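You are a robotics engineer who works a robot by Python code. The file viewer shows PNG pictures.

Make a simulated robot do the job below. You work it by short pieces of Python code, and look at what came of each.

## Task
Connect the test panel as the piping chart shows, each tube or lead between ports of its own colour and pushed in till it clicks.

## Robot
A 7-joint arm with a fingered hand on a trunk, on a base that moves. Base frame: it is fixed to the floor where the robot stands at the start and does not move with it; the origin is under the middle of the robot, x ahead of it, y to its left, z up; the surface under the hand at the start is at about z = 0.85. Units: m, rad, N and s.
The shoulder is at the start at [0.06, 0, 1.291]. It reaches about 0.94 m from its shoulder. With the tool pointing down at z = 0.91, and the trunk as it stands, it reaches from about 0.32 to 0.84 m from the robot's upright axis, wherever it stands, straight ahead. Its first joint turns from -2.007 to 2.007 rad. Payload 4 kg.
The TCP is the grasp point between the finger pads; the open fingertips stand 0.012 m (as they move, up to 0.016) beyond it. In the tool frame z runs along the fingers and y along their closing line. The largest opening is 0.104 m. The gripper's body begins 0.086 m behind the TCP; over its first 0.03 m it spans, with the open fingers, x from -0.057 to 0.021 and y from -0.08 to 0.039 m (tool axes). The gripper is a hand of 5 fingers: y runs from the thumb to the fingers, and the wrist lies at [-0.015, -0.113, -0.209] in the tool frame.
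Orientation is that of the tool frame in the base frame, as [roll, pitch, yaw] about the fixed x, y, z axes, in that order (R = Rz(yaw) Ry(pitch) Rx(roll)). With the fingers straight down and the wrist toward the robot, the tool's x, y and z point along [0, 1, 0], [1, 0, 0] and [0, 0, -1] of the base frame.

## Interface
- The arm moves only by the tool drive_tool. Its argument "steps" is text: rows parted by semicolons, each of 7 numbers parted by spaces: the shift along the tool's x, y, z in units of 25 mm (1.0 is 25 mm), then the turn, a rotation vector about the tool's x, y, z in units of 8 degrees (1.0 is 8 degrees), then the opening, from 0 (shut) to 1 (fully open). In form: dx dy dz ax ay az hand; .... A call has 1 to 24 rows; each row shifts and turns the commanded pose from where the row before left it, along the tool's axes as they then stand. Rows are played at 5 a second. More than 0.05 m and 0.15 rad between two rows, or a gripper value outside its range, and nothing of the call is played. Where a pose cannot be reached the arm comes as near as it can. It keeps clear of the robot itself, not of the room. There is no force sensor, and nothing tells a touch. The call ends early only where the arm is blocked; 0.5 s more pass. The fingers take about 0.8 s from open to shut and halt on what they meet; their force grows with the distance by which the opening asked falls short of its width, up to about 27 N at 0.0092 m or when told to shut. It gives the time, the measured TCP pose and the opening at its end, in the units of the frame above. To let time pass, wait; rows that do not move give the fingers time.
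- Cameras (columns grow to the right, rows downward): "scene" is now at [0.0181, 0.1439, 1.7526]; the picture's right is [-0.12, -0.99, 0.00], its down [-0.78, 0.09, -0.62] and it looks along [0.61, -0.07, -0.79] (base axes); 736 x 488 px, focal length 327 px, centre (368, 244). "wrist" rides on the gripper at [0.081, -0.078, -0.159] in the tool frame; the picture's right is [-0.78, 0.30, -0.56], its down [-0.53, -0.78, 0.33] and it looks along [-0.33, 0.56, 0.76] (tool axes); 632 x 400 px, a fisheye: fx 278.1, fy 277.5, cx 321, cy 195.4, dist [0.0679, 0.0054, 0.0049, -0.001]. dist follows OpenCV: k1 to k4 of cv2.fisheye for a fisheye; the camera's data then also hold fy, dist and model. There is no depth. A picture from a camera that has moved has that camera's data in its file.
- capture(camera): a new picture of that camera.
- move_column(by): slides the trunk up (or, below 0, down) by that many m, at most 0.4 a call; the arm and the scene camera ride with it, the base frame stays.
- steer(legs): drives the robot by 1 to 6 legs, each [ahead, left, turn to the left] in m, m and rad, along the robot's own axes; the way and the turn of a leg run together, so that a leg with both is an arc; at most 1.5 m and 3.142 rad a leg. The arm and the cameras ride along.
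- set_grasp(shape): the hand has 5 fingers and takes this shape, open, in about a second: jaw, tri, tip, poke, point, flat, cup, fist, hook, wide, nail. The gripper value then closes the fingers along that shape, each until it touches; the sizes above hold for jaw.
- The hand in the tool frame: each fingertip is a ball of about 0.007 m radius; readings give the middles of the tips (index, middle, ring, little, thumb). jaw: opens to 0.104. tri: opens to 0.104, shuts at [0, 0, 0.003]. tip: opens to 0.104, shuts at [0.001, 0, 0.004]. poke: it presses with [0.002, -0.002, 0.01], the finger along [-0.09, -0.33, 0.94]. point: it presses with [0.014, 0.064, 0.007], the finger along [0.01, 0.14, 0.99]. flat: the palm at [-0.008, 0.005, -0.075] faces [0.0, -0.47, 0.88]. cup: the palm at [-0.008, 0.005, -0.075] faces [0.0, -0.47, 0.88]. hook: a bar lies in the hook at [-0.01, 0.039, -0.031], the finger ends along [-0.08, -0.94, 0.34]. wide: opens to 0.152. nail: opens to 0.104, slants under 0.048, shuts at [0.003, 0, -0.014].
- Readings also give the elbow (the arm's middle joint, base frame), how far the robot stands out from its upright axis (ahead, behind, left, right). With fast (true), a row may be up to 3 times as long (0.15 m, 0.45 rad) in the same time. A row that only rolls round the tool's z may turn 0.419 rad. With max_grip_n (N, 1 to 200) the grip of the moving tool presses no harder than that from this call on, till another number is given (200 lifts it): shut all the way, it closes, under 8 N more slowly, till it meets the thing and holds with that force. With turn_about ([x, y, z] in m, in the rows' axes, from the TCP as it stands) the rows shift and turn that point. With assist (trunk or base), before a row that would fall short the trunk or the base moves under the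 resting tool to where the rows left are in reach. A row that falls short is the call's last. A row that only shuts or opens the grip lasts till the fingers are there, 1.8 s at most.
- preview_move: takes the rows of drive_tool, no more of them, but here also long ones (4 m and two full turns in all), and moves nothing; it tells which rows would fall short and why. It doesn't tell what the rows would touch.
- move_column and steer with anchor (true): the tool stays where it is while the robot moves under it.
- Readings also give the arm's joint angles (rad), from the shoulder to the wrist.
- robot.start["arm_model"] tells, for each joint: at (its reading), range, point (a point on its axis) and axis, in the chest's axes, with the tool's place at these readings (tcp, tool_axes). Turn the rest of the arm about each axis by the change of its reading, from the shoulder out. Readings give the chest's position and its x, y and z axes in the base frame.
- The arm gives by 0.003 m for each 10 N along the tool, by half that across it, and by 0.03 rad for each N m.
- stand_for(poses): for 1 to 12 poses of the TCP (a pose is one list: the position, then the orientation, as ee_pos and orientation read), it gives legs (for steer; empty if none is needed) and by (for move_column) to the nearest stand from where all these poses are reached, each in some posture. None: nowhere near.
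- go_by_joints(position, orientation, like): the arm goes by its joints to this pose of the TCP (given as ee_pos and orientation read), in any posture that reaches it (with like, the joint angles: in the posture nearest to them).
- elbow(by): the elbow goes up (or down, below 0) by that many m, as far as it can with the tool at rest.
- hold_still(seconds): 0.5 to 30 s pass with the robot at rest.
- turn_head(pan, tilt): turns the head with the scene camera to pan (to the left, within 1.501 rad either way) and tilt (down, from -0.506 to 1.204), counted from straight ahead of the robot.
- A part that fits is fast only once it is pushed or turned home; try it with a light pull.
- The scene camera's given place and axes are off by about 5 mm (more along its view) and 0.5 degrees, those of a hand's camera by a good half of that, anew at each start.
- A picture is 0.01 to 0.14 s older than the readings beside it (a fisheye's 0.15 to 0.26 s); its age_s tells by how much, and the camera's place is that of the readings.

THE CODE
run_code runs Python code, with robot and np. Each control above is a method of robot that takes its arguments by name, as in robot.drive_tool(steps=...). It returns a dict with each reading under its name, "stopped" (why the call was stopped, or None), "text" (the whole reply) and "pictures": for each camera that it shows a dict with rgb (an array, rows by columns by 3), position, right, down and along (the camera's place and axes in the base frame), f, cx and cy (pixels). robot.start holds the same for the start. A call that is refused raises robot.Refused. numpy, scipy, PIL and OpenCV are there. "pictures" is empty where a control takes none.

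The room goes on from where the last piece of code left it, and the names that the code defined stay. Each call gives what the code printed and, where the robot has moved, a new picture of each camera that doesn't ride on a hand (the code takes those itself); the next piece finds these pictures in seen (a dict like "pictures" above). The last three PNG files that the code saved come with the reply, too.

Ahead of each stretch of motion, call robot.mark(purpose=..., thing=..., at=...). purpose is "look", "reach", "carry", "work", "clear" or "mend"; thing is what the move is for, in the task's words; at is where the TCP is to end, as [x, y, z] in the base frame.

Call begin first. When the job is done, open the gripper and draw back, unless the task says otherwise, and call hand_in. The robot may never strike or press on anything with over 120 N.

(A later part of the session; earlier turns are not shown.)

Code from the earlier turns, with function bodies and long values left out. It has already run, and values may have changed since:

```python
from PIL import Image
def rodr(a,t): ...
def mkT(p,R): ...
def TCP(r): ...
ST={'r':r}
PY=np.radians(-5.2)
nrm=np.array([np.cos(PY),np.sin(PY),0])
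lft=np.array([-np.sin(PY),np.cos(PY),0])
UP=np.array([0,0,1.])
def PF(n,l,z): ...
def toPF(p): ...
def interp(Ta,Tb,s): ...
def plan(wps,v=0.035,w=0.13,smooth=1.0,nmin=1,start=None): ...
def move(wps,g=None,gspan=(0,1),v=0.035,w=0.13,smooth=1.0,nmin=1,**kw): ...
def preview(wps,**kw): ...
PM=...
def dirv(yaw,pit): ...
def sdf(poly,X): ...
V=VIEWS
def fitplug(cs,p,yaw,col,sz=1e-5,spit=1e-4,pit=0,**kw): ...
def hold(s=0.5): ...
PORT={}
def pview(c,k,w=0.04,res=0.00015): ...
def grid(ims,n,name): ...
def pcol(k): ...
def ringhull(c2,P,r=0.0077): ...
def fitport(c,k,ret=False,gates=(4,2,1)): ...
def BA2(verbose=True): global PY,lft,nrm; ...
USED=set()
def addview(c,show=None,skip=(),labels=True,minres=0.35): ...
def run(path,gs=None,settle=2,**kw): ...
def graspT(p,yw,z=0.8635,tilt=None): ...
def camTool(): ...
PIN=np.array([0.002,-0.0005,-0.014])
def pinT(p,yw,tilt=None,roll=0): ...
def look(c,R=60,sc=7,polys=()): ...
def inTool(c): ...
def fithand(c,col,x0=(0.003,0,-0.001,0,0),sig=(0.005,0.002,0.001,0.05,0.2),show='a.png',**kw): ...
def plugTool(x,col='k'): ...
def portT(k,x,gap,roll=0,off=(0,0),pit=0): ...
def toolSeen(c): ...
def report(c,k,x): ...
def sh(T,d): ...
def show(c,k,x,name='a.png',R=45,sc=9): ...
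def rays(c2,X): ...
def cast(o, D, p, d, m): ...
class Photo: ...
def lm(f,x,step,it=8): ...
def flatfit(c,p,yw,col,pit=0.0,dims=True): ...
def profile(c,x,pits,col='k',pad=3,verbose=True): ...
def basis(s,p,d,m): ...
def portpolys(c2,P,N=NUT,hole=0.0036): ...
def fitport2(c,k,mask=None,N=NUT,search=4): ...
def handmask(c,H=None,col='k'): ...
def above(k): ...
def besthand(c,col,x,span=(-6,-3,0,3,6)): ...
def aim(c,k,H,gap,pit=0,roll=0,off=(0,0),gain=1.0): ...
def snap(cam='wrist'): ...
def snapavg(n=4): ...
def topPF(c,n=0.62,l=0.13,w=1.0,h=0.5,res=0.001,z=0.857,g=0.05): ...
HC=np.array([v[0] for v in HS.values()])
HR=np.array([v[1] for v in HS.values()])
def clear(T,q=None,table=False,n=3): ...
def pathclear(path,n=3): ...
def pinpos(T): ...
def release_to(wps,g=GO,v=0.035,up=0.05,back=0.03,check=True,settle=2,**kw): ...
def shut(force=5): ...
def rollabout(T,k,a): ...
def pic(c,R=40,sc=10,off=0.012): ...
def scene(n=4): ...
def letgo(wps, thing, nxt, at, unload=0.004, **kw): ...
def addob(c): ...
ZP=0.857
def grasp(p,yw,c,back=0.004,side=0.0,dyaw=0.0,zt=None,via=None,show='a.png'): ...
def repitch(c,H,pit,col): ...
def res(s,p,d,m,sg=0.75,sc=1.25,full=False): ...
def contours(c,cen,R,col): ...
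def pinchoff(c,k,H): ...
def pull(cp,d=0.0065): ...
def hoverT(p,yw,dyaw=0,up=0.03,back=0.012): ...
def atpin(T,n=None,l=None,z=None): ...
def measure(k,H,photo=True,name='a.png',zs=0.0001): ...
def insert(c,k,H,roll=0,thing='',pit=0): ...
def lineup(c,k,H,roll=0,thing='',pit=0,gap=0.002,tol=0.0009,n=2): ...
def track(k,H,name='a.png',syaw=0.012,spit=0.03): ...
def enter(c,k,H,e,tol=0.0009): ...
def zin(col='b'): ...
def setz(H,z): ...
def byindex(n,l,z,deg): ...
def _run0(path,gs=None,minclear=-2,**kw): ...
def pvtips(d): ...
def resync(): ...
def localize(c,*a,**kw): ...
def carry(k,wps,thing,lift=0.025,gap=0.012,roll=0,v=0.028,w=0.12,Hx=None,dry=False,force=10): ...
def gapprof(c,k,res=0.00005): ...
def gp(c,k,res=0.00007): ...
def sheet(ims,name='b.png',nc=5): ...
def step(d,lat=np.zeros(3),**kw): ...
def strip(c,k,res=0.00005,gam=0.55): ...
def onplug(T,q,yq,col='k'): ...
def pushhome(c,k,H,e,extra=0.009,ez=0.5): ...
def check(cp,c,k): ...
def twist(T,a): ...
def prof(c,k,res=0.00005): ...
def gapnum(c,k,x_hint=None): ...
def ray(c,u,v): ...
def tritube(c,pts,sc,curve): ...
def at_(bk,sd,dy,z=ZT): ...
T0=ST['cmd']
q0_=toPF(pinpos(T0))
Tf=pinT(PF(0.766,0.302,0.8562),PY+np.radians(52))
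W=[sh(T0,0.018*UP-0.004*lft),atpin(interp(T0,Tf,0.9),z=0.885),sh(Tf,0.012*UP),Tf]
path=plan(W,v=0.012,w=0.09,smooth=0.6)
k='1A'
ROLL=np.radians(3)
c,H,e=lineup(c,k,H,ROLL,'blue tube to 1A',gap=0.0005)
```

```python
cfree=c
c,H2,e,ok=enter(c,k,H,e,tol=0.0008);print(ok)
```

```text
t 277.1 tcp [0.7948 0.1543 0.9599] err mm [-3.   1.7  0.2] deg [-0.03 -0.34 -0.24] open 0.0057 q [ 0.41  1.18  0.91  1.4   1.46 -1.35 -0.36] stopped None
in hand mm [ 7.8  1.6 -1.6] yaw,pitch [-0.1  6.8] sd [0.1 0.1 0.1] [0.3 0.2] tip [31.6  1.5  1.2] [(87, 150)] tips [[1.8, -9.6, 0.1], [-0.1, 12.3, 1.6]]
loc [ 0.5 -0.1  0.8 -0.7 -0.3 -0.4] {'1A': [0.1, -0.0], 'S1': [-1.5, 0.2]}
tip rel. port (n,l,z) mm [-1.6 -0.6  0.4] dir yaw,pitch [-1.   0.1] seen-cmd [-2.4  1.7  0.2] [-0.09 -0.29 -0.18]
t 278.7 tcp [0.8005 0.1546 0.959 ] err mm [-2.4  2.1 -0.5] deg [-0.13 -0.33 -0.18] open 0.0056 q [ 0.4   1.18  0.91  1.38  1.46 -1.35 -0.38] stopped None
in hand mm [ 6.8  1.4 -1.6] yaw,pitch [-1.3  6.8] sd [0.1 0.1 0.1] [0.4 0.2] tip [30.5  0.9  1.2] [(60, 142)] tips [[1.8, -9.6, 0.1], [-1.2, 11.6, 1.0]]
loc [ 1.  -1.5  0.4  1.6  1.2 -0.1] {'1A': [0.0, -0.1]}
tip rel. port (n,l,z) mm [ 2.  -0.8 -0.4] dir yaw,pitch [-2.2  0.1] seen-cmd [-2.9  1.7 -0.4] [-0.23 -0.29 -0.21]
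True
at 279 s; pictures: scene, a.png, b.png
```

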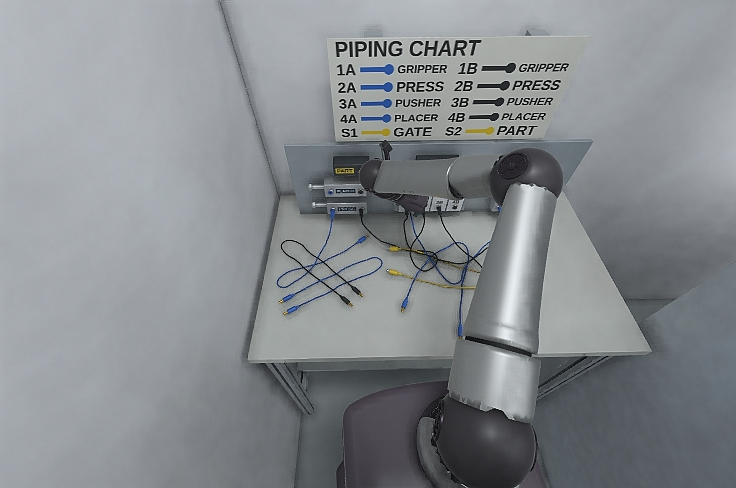

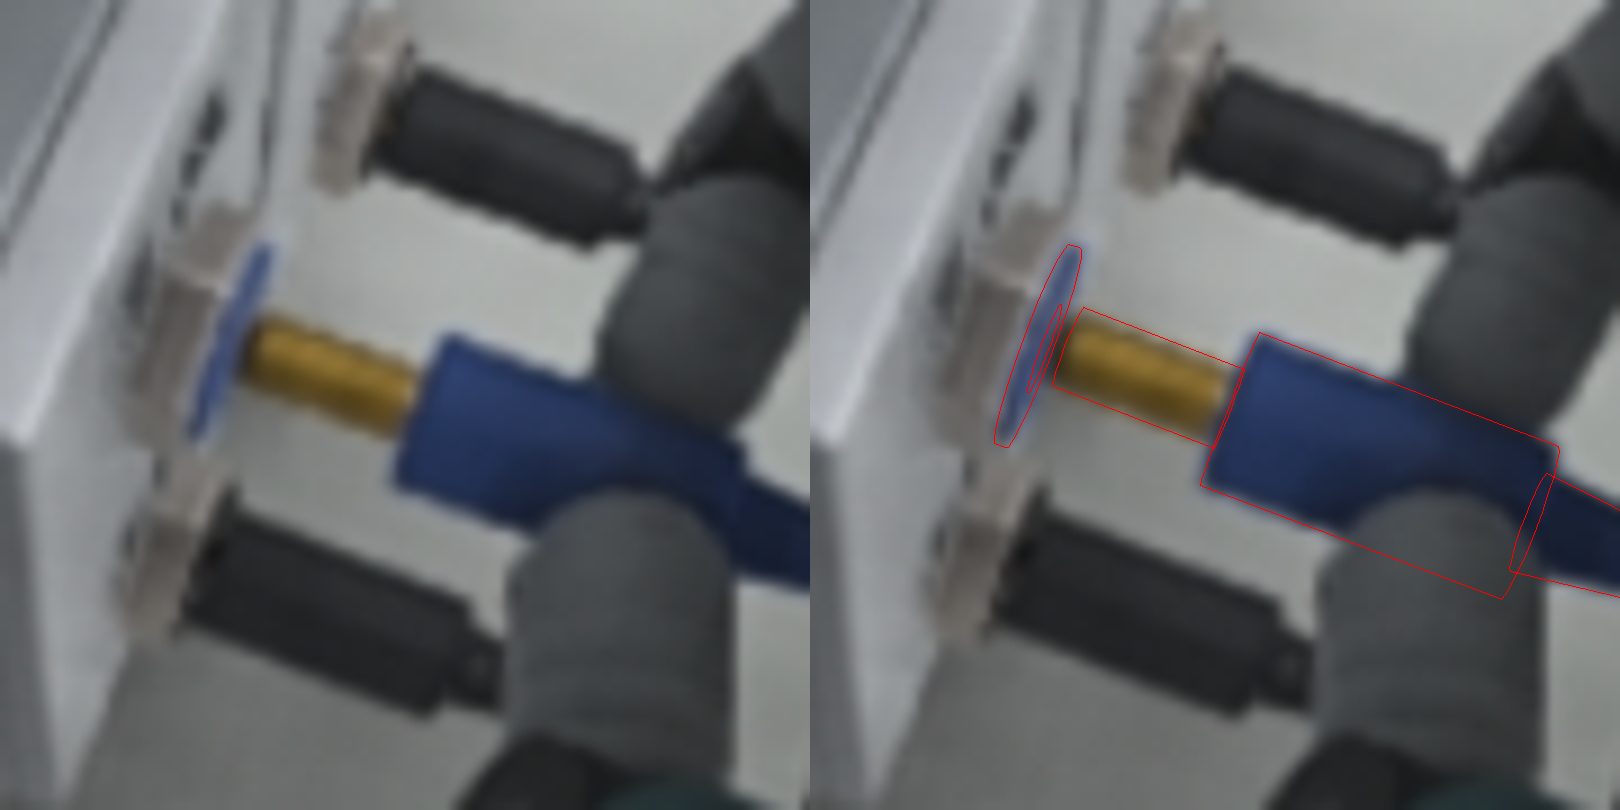

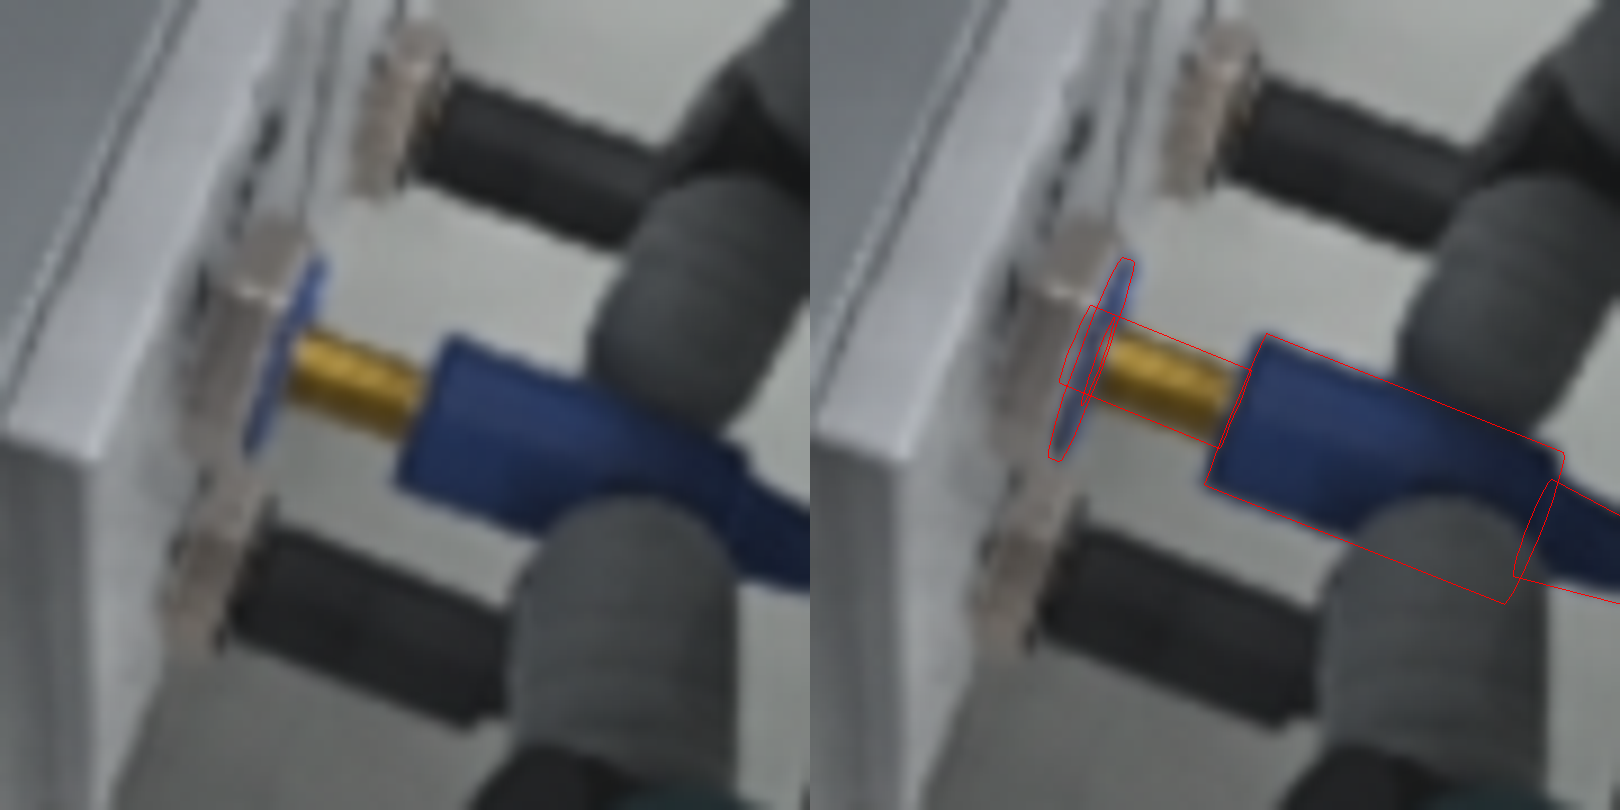

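```python
def yawed(T,a):
    P=pinpos(T);R=rodr(UP,a)@T[:3,:3];return mkT(P-R@PIN,R)
def pushhome(c,k,H,e,extra=0.0105,skew=10):
    ST['off']=np.mean([(TCP(v['r'])[:3,3]-v['cmd'][:3,3])@nrm for v in V[-3:] if 'cmd' in v])
    o=pinchoff(c,k,H);o[1:]-=0.5*e[1:];o=np.clip(o,-0.002,0.002);L=PM['y' if pcol(k)=='y' else 't']['lt']-e[0]+extra
    a=-np.clip(np.radians(skew)-H[3],0,np.radians(8));print('pinch off',np.round(o*1000,1),'push',L,'turn',np.degrees(a),'off',ST['off'])
    lat=-(o[1]*lft+o[2]*UP)*0.85;T0=ST['cmd'];Te=yawed(sh(T0,L*nrm+lat+0.0005*lft),a)
    path=[sh(T0,lat*0.5)]+plan([yawed(sh(T0,0.005*nrm+lat),a*0.4),Te],v=0.0035,smooth=0.3,start=sh(T0,lat*0.5))+[sh(Te,0.0016*lft),sh(Te,0.0016*lft),sh(Te,-0.0006*lft),Te]
    run(path,max_grip_n=200,minclear=-4)
    c=snapavg();localize(c,H,pcol(k),only=[k],verbose=False);strip(c,k).save('b.png');print('push lag %.1f'%((ST['cmd'][:3,3]-TCP(ST['r'])[:3,3])@nrm*1e3));return c
def pull(cp,d=0.002):
    lag=(ST['cmd'][:3,3]-TCP(ST['r'])[:3,3])@nrm+ST['off']
    move([sh(ST['cmd'],-(1.33*lag+d)*nrm-0.0005*lft)],v=0.005,minclear=-4)
    c=snapavg();localize(c,H2,pcol(k),only=[k],verbose=False);sheet([strip(cp,k),strip(c,k)],'b.png',2)
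    print('pull lag %.1f'%(((TCP(ST['r'])[:3,3]-ST['cmd'][:3,3])@nrm-ST['off'])*1e3));return c
cp=pushhome(c,k,H2,e)
```

```text
pinch off [-2.   0.7 -0.2] push 0.020932577712758495 turn -8.0 off -0.0021255389738330612
t 281.8 tcp [0.8127 0.1533 0.9585] err mm [-11.    3.2  -1.2] deg [-0.31  0.2   0.04] open 0.0034 q [ 0.33  1.24  0.9   1.22  1.52 -1.44 -0.37] stopped None
push lag 11.2
at 282 s; pictures: scene, b.png
```

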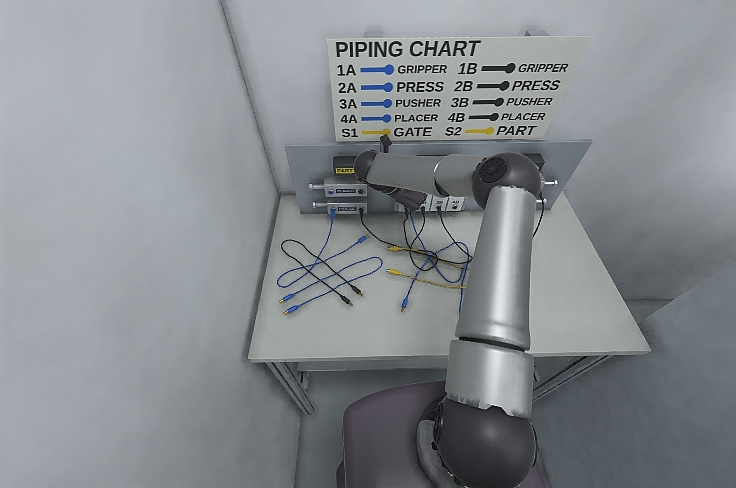

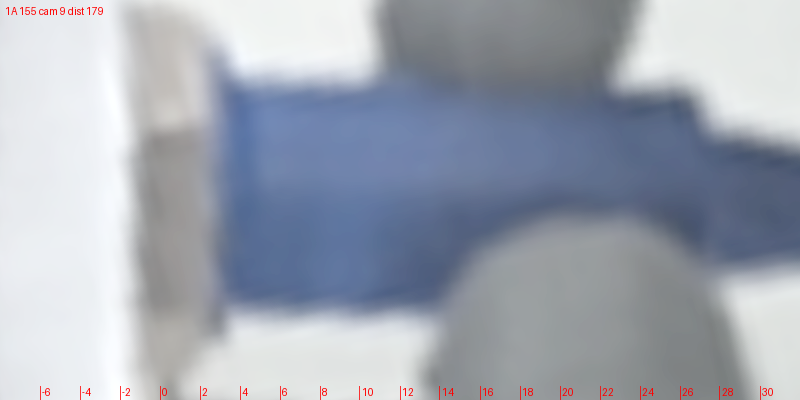

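```python
def pull(cp,d=0.0018):
    lag=(ST['cmd'][:3,3]-TCP(ST['r'])[:3,3])@nrm+ST['off']
    move([sh(ST['cmd'],-(1.2*lag+d)*nrm-0.0005*lft)],v=0.005,minclear=-4)
    c=snapavg();localize(c,H2,pcol(k),only=[k],verbose=False);sheet([strip(cp,k),strip(c,k)],'b.png',2)
    print('pull lag %.1f'%(((TCP(ST['r'])[:3,3]-ST['cmd'][:3,3])@nrm-ST['off'])*1e3));return c
c=pull(cp)
sheet([strip(v,k_) for v in (V[-3],c) for k_ in ('1B','2B','3B')],'a.png',2)
```

```text
t 283.1 tcp [0.8115 0.1534 0.9603] err mm [0.5 2.7 0.6] deg [-0.28  0.13  0.29] open 0.0032 q [ 0.34  1.22  0.9   1.25  1.52 -1.44 -0.35] stopped None
pull lag 2.4
at 283 s; pictures: scene, b.png, a.png
```

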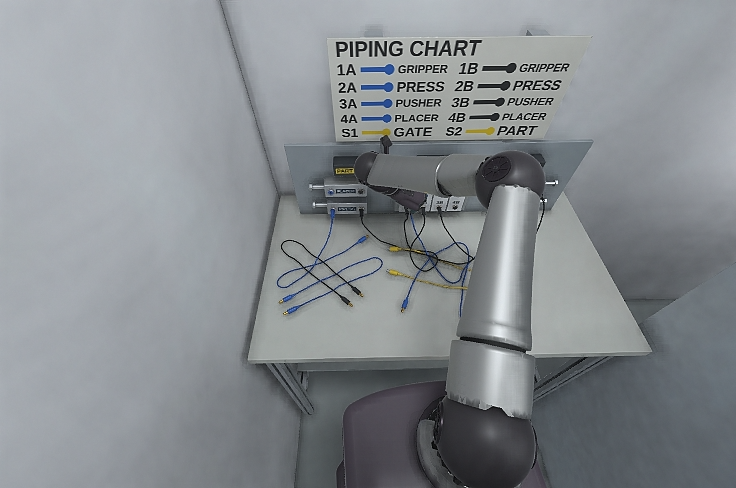

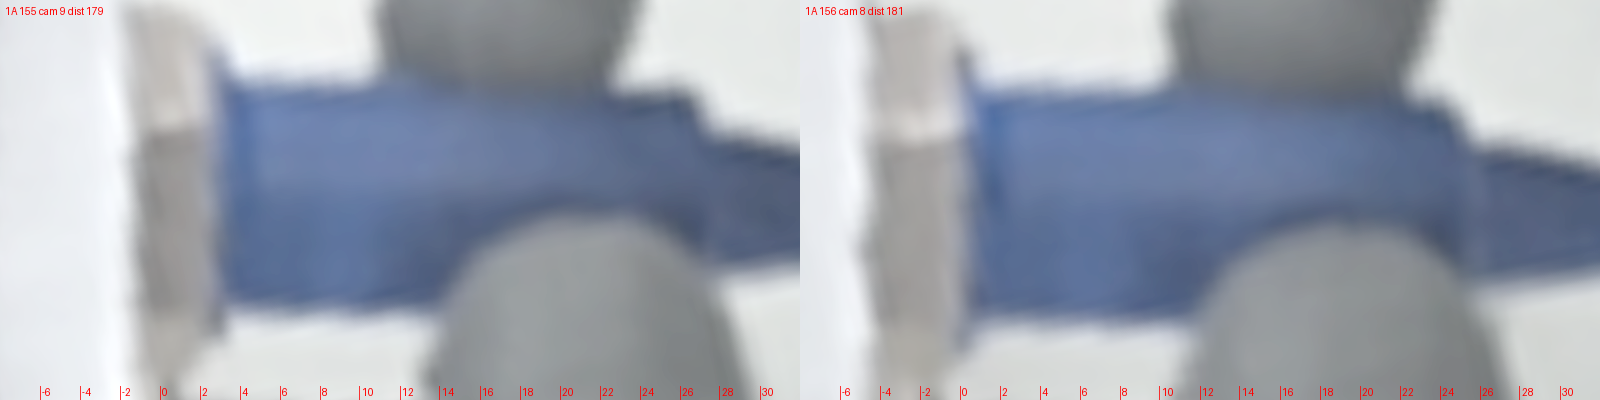

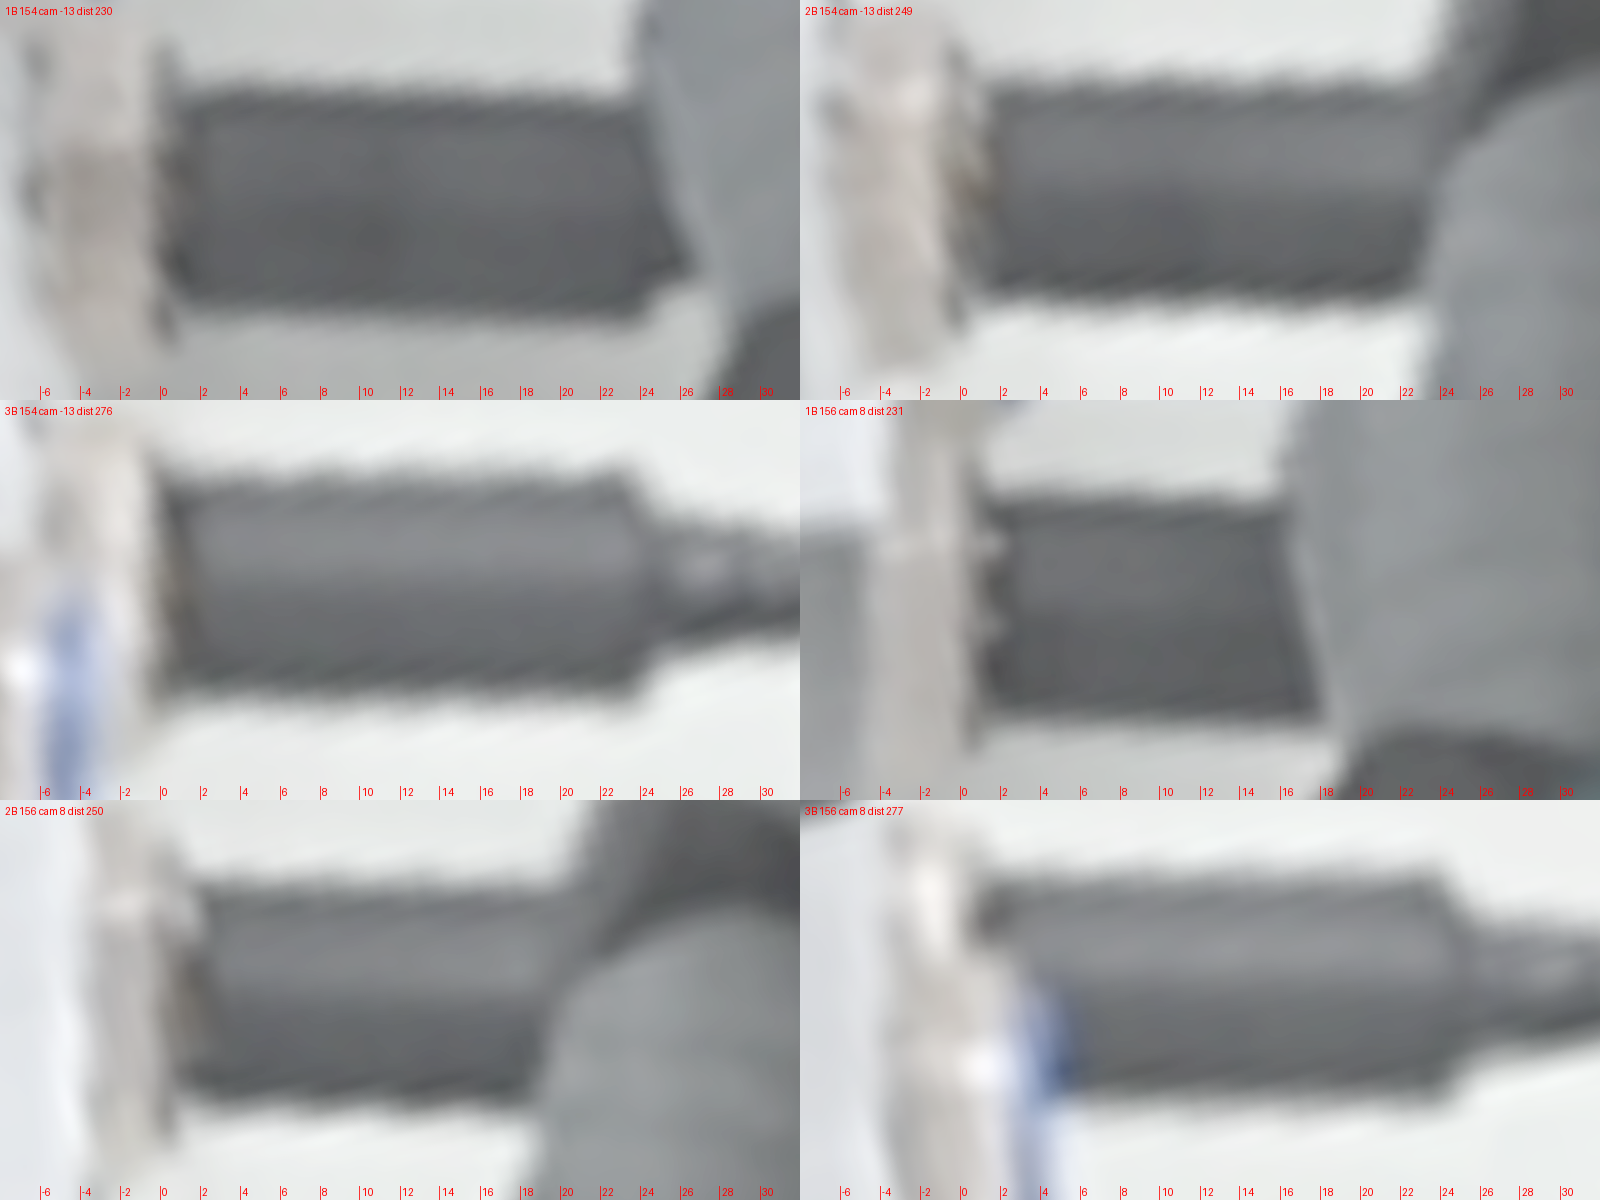

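```python
USED.add('1A')
sheet([strip(V[i],k_) for k_ in ('1B','2B','3B') for i in (152,153)],'a.png',2)
Hn=np.array([0.005,0.0012,-0.0004,np.radians(9),0])
for pt in (0,-8,-14,-20):
  for ro in (-5,0,8):
    Hn[4]=np.radians(pt);print(pt,ro,clear(portT('2B',Hn,-0.016,roll=np.radians(ro)),n=4,table=True))
```

```text
0 -5 [(-10, 'plug1A', 'tB'), (0, 'plug1B', 'tIP'), (8, 'valve', 'tIP'), (9, 'plug3B', 'iDIP')]
0 0 [(-5, 'plug1A', 'tB'), (1, 'plug1B', 'tIP'), (5, 'plug3B', 'iPIP'), (8, 'valve', 'tIP')]
0 8 [(-8, 'plug1A', 'tMCP'), (-2, 'plug3B', 'iPIP'), (5, 'plug1B', 'tIP'), (7, 'S', 'cam')]
-8 -5 [(-2, 'plug1A', 'tB'), (0, 'plug1B', 'tIP'), (5, 'plug3B', 'iPIP'), (9, 'valve', 'tIP')]
-8 0 [(0, 'plug1A', 'tMCP'), (1, 'plug1B', 'tIP'), (1, 'plug3B', 'iPIP'), (9, 'valve', 'tIP')]
-8 8 [(-6, 'plug1A', 'tMCP'), (-5, 'plug3B', 'iPIP'), (4, 'plug1B', 'tIP'), (9, 'valve', 'tIP')]
-14 -5 [(0, 'plug1B', 'tIP'), (3, 'plug3B', 'iPIP'), (4, 'plug1A', 'tB'), (10, 'valve', 'tIP')]
-14 0 [(-1, 'plug3B', 'iPIP'), (1, 'plug1B', 'tIP'), (2, 'plug1A', 'tMCP'), (10, 'valve', 'tIP')]
-14 8 [(-8, 'plug3B', 'iPIP'), (-4, 'plug1A', 'tMCP'), (4, 'plug1B', 'tIP'), (10, 'valve', 'tIP')]
-20 -5 [(0, 'plug3B', 'iPIP'), (1, 'plug1B', 'tIP'), (9, 'plug1A', 'tB'), (11, 'valve', 'tIP')]
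-20 0 [(-4, 'plug3B', 'iPIP'), (1, 'plug1B', 'tIP'), (5, 'plug1A', 'tMCP'), (11, 'valve', 'tIP')]
-20 8 [(-7, 'plug3B', 'iPIP'), (0, 'plug1A', 'tMCP'), (3, 'plug1B', 'tIP'), (11, 'valve', 'tIP')]
at 283 s; pictures: a.png
```

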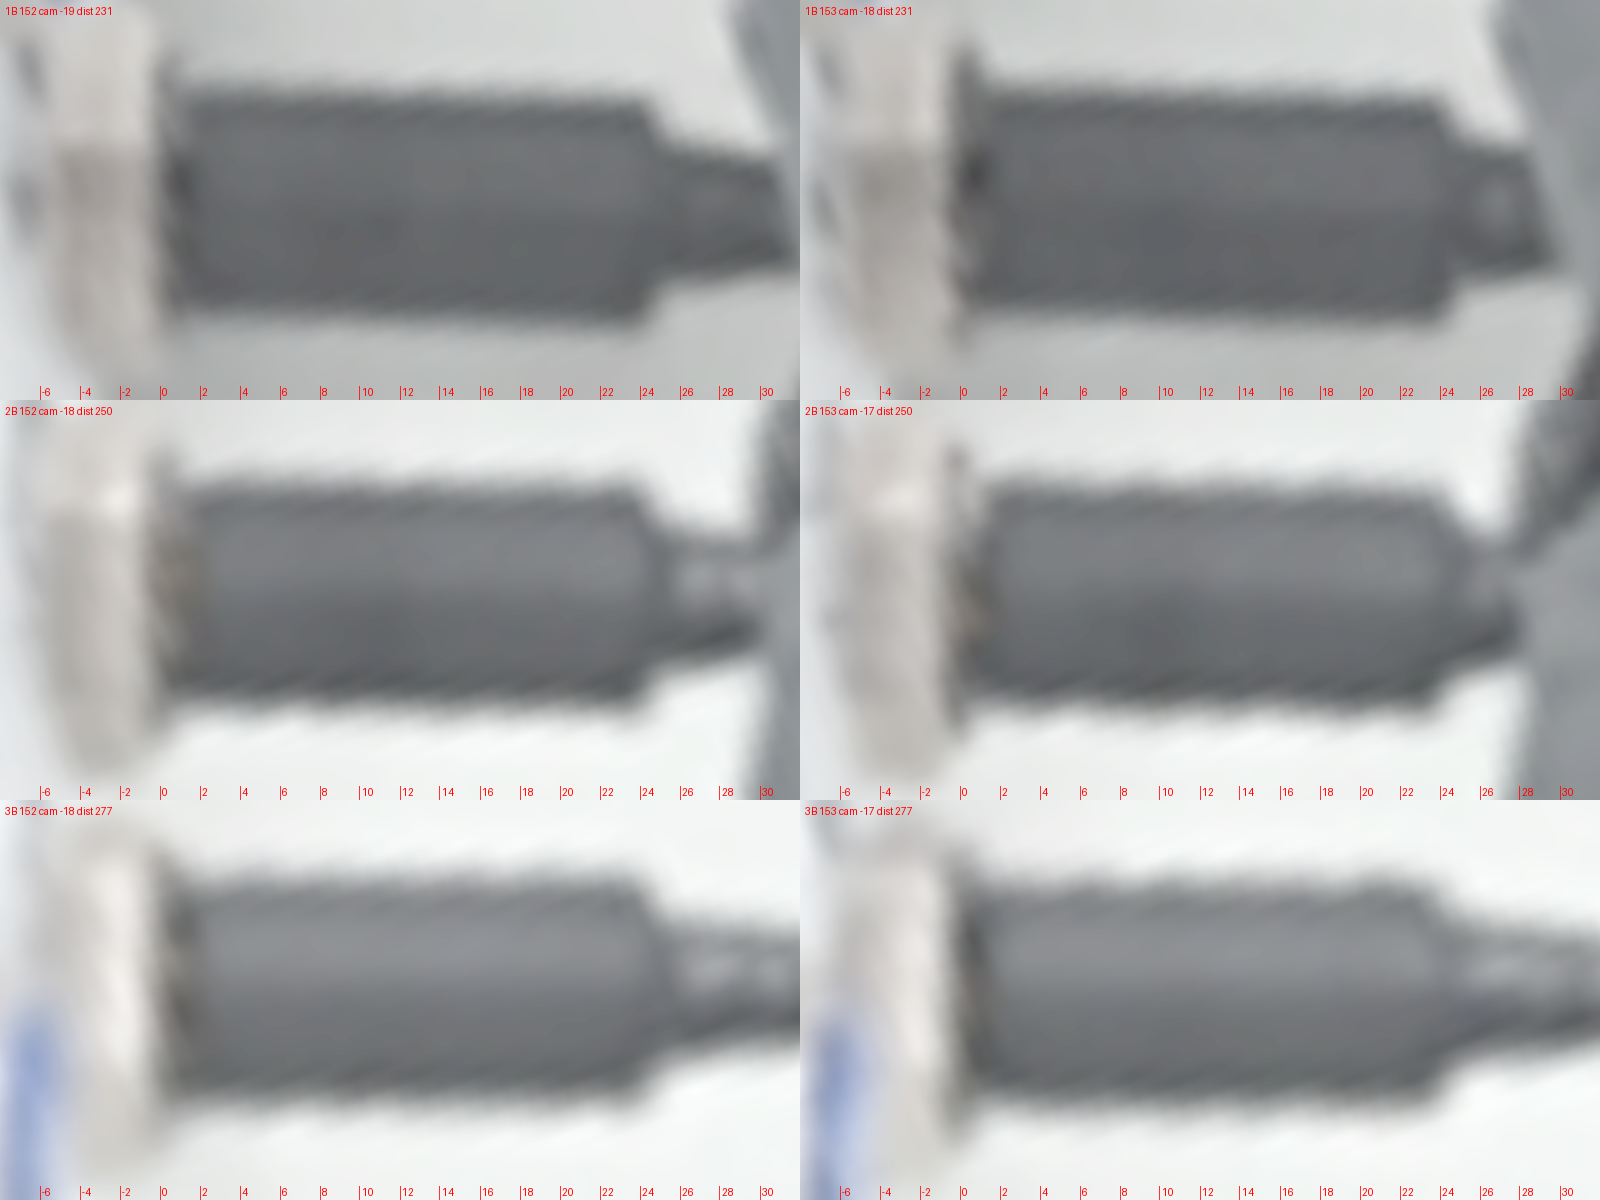

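```python
import inspect
sc_=scene();topPF(sc_,n=0.63,l=0.14,w=1.02,h=0.54,res=0.00065).save('b.png')
```

```text
at 283 s; pictures: b.png
```

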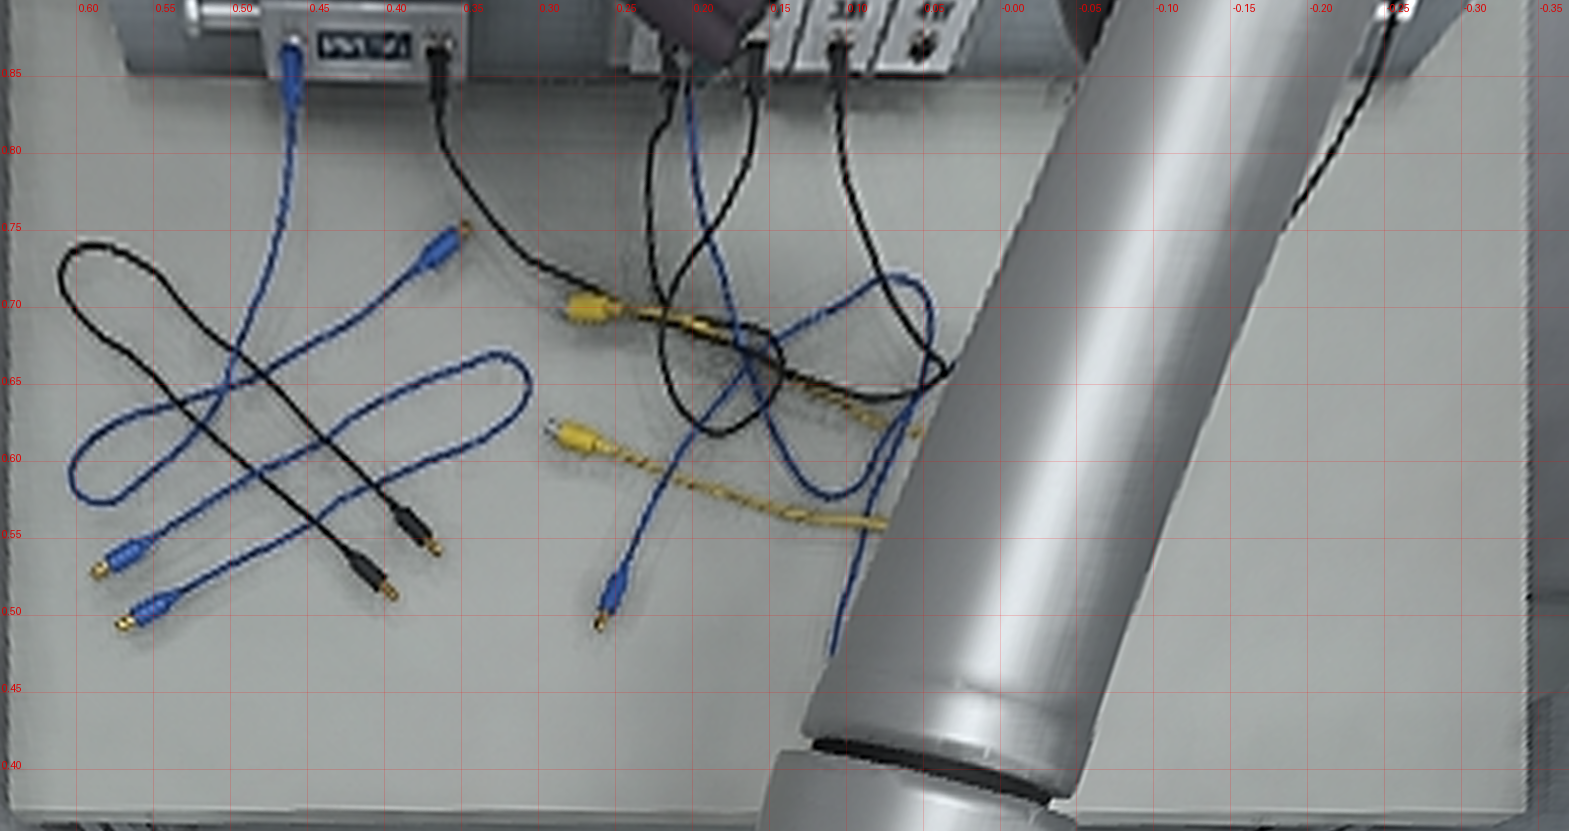

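```python
USED.add('1A')
p=PF(0.736,0.366,ZP);yw=PY+np.radians(-50)
Th=hoverT(p,yw,np.radians(10),0.026,0.022)
print(clear(Th),clear(hoverT(p,yw,np.radians(10),0,0)))
T0=ST['cmd']
W=[atpin(interp(T0,Th,0.55),0.70,0.335,0.985),atpin(interp(T0,Th,0.95),0.70,0.395,0.92),Th]
print(preview([sh(T0,-0.04*nrm+0.04*UP)]+W).split('fingertips')[0])
print(pathclear(plan([sh(T0,-0.04*nrm+0.04*UP)]+W)))
```

```text
[(24, 'PART', 'cam'), (31, 'plugPRESa', 'tMCP'), (42, 'PLAC', 'cam')] [(12, 'PART', 'cam'), (14, 'PLAC', 'cam'), (32, 'plugPRESa', 'tMCP')]
every row is in reach

[(21, 'plug1A', 'tIP', 0), (22, 'valve', 'tIP', 0), (24, 'PART', 'cam', 10)]
at 283 s; pictures: scene
```

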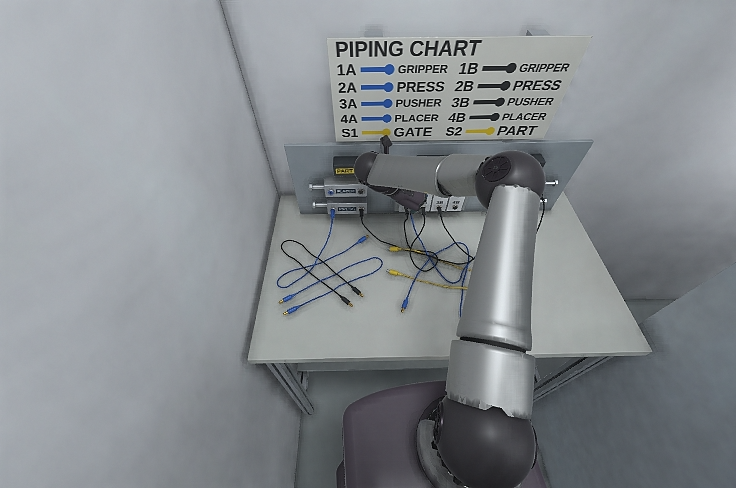

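```python
r=letgo(W,'blue plug in 1A','free blue plug of the PRESS tube',hoverT(p,yw,np.radians(10),0,0)[:3,3],up=0.04,back=0.04,unload=0.002)
c=snapavg(3);localize(c);p,yw,_=fitplug([c],p,yw,'b',gates=(10,6,3,2,1.2));print(toPF(p),np.degrees(yw-PY))
Image.fromarray(c['rgb']).resize((1264,800),Image.LANCZOS).save('b.png')
```

```text
clear [(20, 'valve', 'tIP', 0), (22, 'plug1A', 'tIP', 0), (24, 'PART', 'cam', 10)] 11
t 284.5 tcp [0.8127 0.1517 0.9602] err mm [-0.3  1.2  0.5] deg [-0.14  0.22 -0.01] open 0.0219 q [ 0.34  1.23  0.9   1.25  1.52 -1.44 -0.35] stopped None
t 288.0 tcp [0.7525 0.321  0.868 ] err mm [-0.7  2.4 -1.4] deg [-0.22  0.1   0.11] open 0.0223 q [-0.18  1.56  0.85  0.74  1.72 -1.81  0.22] stopped None
loc [ 0.  -0.5  1.4 -1.   1.8  0.1] {'PLACb': [0.0, -0.0]}
plug [0.7679 0.2981 0.857 ] yaw -55.4 pitch -0.0 sd mm [0.08 0.1  0.01] deg [0.3 0. ] [(67, 168)]
[0.7394 0.363  0.857 ] -50.489101021178804
at 288 s; pictures: scene, a.png, b.png
```

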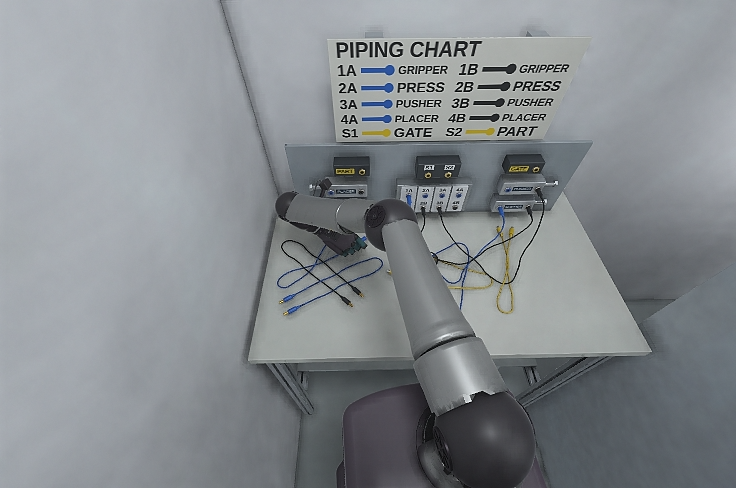

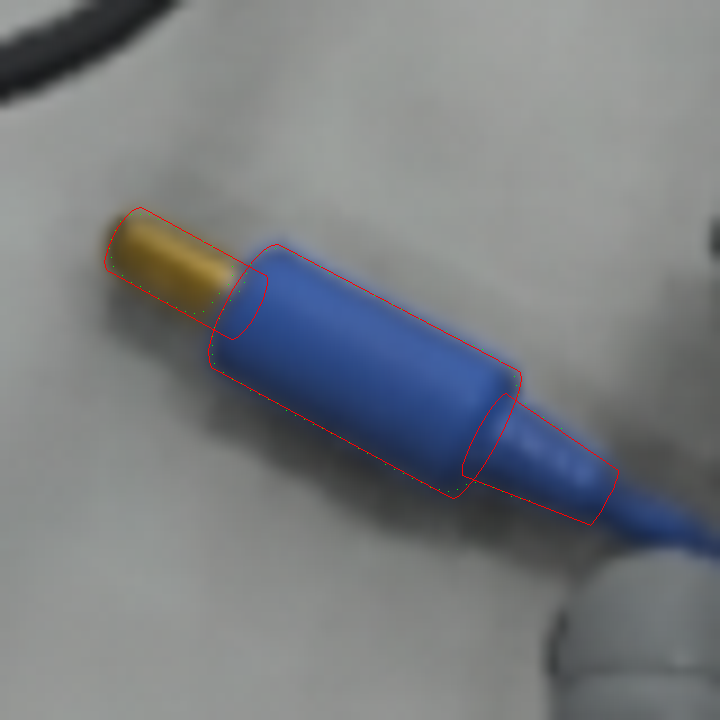

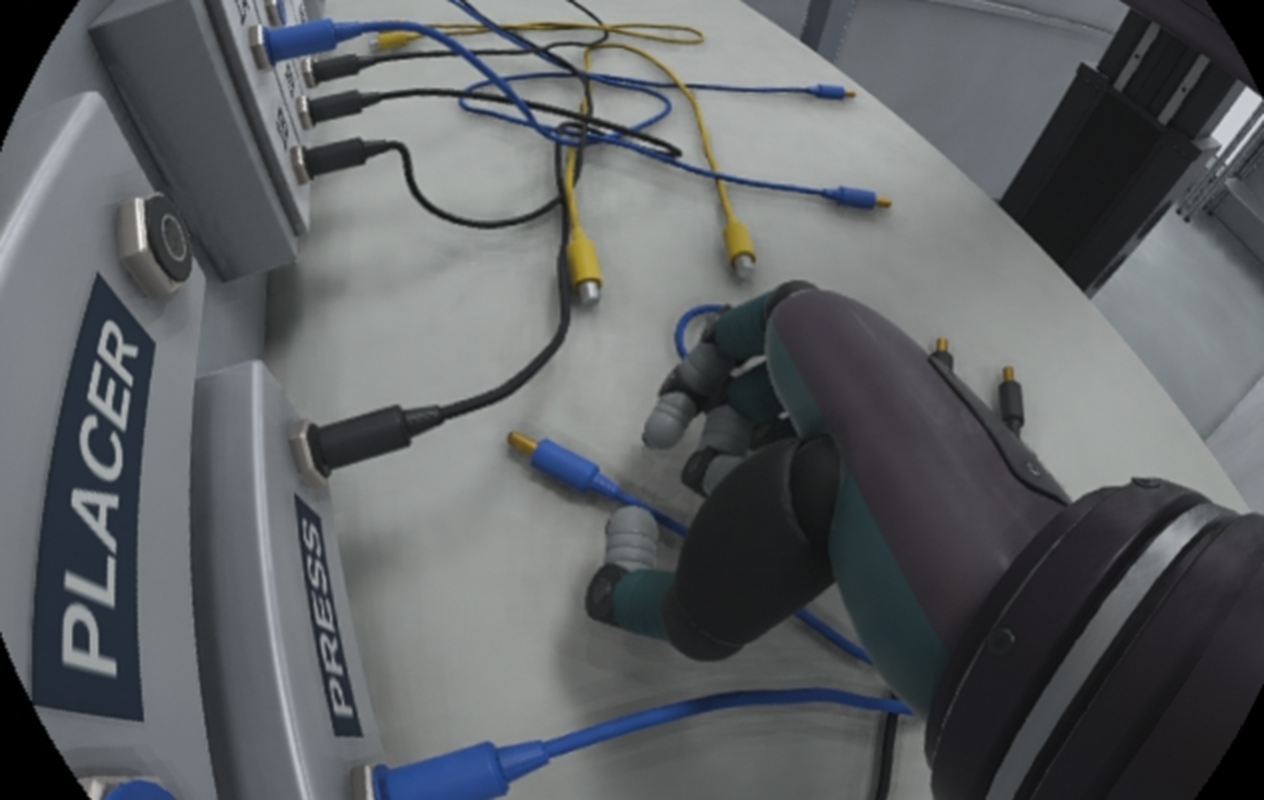

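```python
for d in (0,4,7,10,14):
    print(d,clear(hoverT(p,yw,np.radians(d),0,0)),clear(hoverT(p,yw,np.radians(d),0.012,0.004)))
print(HC[:3],HR[:3])
```

```text
0 [(0, 'PART', 'cam'), (3, 'PLAC', 'cam'), (15, 'plugPRESa', 'w1')] [(-4, 'PART', 'cam'), (15, 'PLAC', 'cam'), (26, 'plugPRESa', 'w1')]
4 [(3, 'PART', 'cam'), (6, 'PLAC', 'cam'), (20, 'plugPRESa', 'w1')] [(0, 'PART', 'cam'), (17, 'PLAC', 'cam'), (26, 'plugPRESa', 'tMCP')]
7 [(5, 'PART', 'cam'), (8, 'PLAC', 'cam'), (25, 'plugPRESa', 'w1')] [(3, 'PART', 'cam'), (19, 'PLAC', 'cam'), (27, 'plugPRESa', 'tMCP')]
10 [(8, 'PART', 'cam'), (11, 'PLAC', 'cam'), (29, 'plugPRESa', 'w1')] [(7, 'PART', 'cam'), (21, 'PLAC', 'cam'), (28, 'plugPRESa', 'tMCP')]
14 [(12, 'PART', 'cam'), (15, 'PLAC', 'cam'), (33, 'plugPRESa', 'tMCP')] [(11, 'PART', 'cam'), (24, 'PLAC', 'cam'), (30, 'plugPRESa', 'tMCP')]
[[ 0.086 -0.085 -0.168]
 [ 0.065 -0.095 -0.185]
 [ 0.04  -0.1   -0.195]] [0.021 0.009 0.012]
at 288 s; pictures: none, as the robot has not moved
```

```python
Tg,c1=grasp(p,yw,c,dyaw=np.radians(8),side=0.001,via=0.011*UP-0.006*dirv(yw,0),show='b.png')
```

```text
clear [(5, 'PART', 'cam', 3), (9, 'PLAC', 'cam', 4), (25, 'plugPRESa', 'w1', 4)]
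t 289.6 tcp [0.7683 0.2971 0.8438] err mm [-0.9  2.4  0.4] deg [ 0.06  0.16 -0.07] open 0.0237 q [-0.18  1.63  0.84  0.61  1.71 -1.79  0.16] stopped None
pinch z 0.8569 [0.003, 0.0194, -0.0134] [0.0026, -0.0203, -0.0145]
at 290 s; pictures: scene, b.png
```

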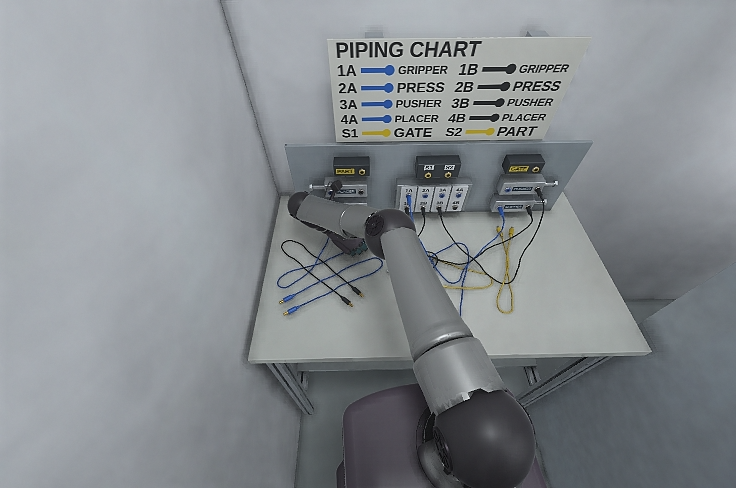

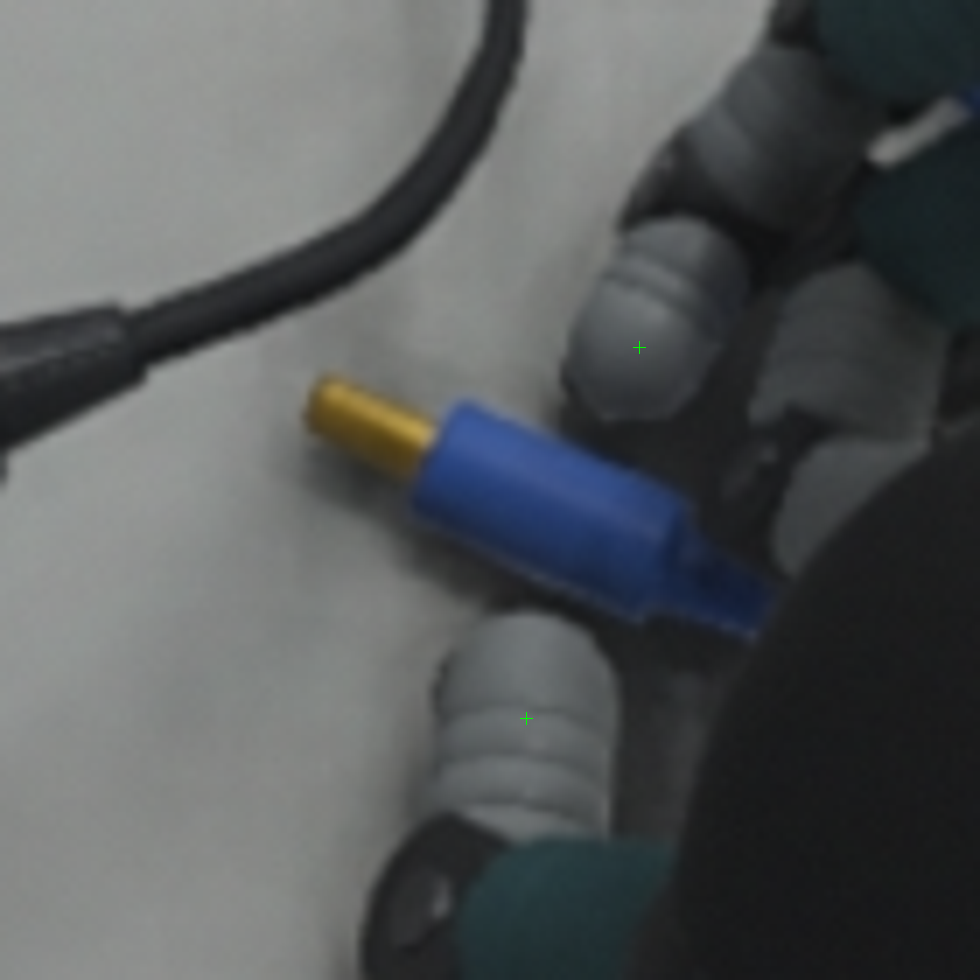

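```python
shut();c=snapavg(3);k='2A';ROLL=0
H=fithand(c,'b',x0=(0.0038,0.0017,zin('b'),-0.05,0.03),sig=(0.005,0.003,0.0001,0.2,0.1),gates=(6,3,2,1.2))
path=carry(k,[(0.15,0.69,0.385,0.90),(0.5,0.685,0.33,0.975),(0.95,0.72,0.19,1.0)],'blue plug to 2A',lift=0.014*UP-0.022*dirv(yw,0),Hx=H,dry=True)
for T in path:print(np.round(toPF(pinpos(T)),3),clear(T,n=1))
```

```text
t 290.4 tcp [0.7684 0.2973 0.8435] err mm [-0.8  2.6  0.1] deg [ 0.06  0.16 -0.07] open 0.0107 q [-0.18  1.63  0.84  0.61  1.71 -1.79  0.16] stopped None
[0.0032, 0.0102, -0.0133] [0.0033, -0.0145, -0.015]
in hand mm [ 4.7 -1.8 -1.4] yaw,pitch [-6.   1.8] sd [0.1 0.1 0.1] [0.9 1.7] tip [28.4 -4.3 -0.7] [(86, 168)] tips [[1.4, -10.7, -0.0], [0.6, 14.0, 1.5]]
end clear [(1, 'plug1A', 'tIP'), (9, 'valve', 'iDIP'), (18, 'vbase', 'iDIP')]
[(7, 'PART', 'cam', 0), (9, 'plug1A', 'tIP', 16), (12, 'PLAC', 'cam', 0)] 17
every row is in reach

[0.735 0.366 0.859] [(7, 'PART', 'cam')]
[0.73  0.372 0.864] [(9, 'PART', 'cam')]
[0.726 0.378 0.868] [(13, 'PART', 'cam')]
[0.717 0.38  0.876] [(24, 'PART', 'cam')]
[0.701 0.381 0.893] [(45, 'PART', 'cam')]
[0.69  0.374 0.913] [(59, 'wall', 'w3')]
[0.688 0.359 0.935] [(71, 'PART', 'cam')]
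[0.686 0.343 0.956] [(82, 'plugPRESb', 'tIP')]
[0.688 0.323 0.972] [(92, 'plugPRESb', 'tIP')]
[0.693 0.299 0.981] [(94, 'plug1A', 'iDIP')]
[0.699 0.273 0.985] [(78, 'plug1A', 'iDIP')]
[0.706 0.247 0.99 ] [(69, 'plug1A', 'iDIP')]
[0.712 0.221 0.995] [(67, 'plug1A', 'tIP')]
[0.722 0.198 0.995] [(56, 'plug1A', 'tIP')]
[0.737 0.183 0.987] [(40, 'plug1A', 'tIP')]
[0.756 0.176 0.975] [(20, 'plug1A', 'tIP')]
[0.768 0.175 0.973] [(9, 'plug1A', 'tIP')]
at 291 s; pictures: scene, a.png
```

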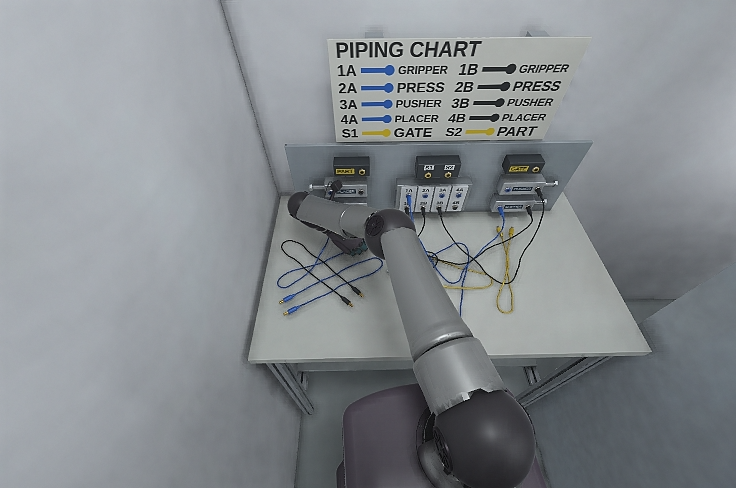

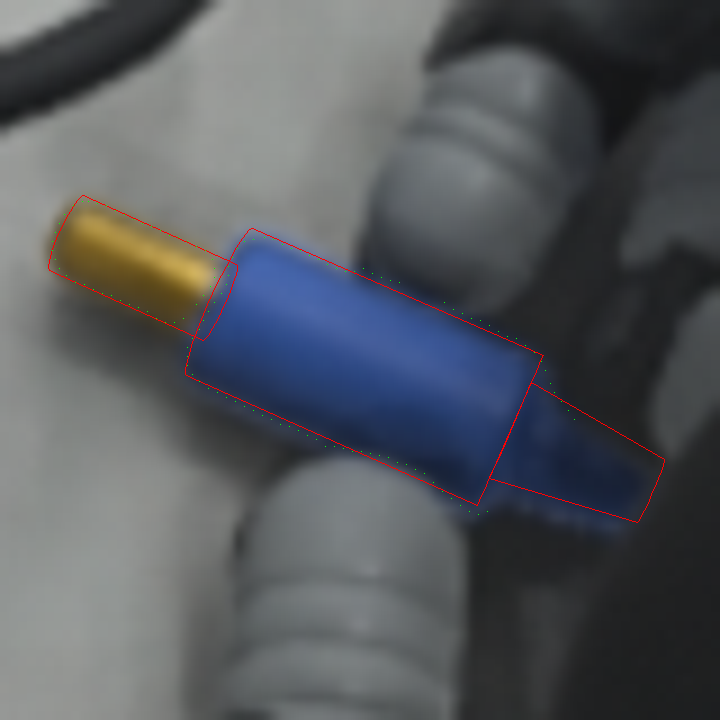

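```python
H=np.array([0.0045,0.0017,zin('b'),np.radians(-3),np.radians(4)])
for rr in (0,5,10,15):print(rr,clear(portT(k,H,-0.016,roll=np.radians(rr))),clear(yawed(portT(k,H,-0.016,roll=np.radians(rr)),np.radians(-8))))
```

```text
0 [(4, 'plug1A', 'tIP'), (10, 'valve', 'iDIP'), (19, 'vbase', 'iDIP')] [(4, 'plug1A', 'tIP'), (9, 'valve', 'tIP'), (17, 'vbase', 'tIP')]
5 [(6, 'plug1A', 'tIP'), (10, 'valve', 'iDIP'), (19, 'vbase', 'iDIP')] [(6, 'plug1A', 'tIP'), (9, 'valve', 'tIP'), (18, 'vbase', 'tIP')]
10 [(8, 'plug1A', 'tIP'), (10, 'valve', 'iDIP'), (19, 'vbase', 'iDIP')] [(8, 'plug1A', 'tIP'), (9, 'valve', 'tIP'), (18, 'vbase', 'tIP')]
15 [(10, 'valve', 'iDIP'), (11, 'plug1A', 'tIP'), (19, 'vbase', 'iDIP')] [(9, 'valve', 'tIP'), (11, 'plug1A', 'tIP'), (18, 'vbase', 'tIP')]
at 291 s; pictures: none, as the robot has not moved
```

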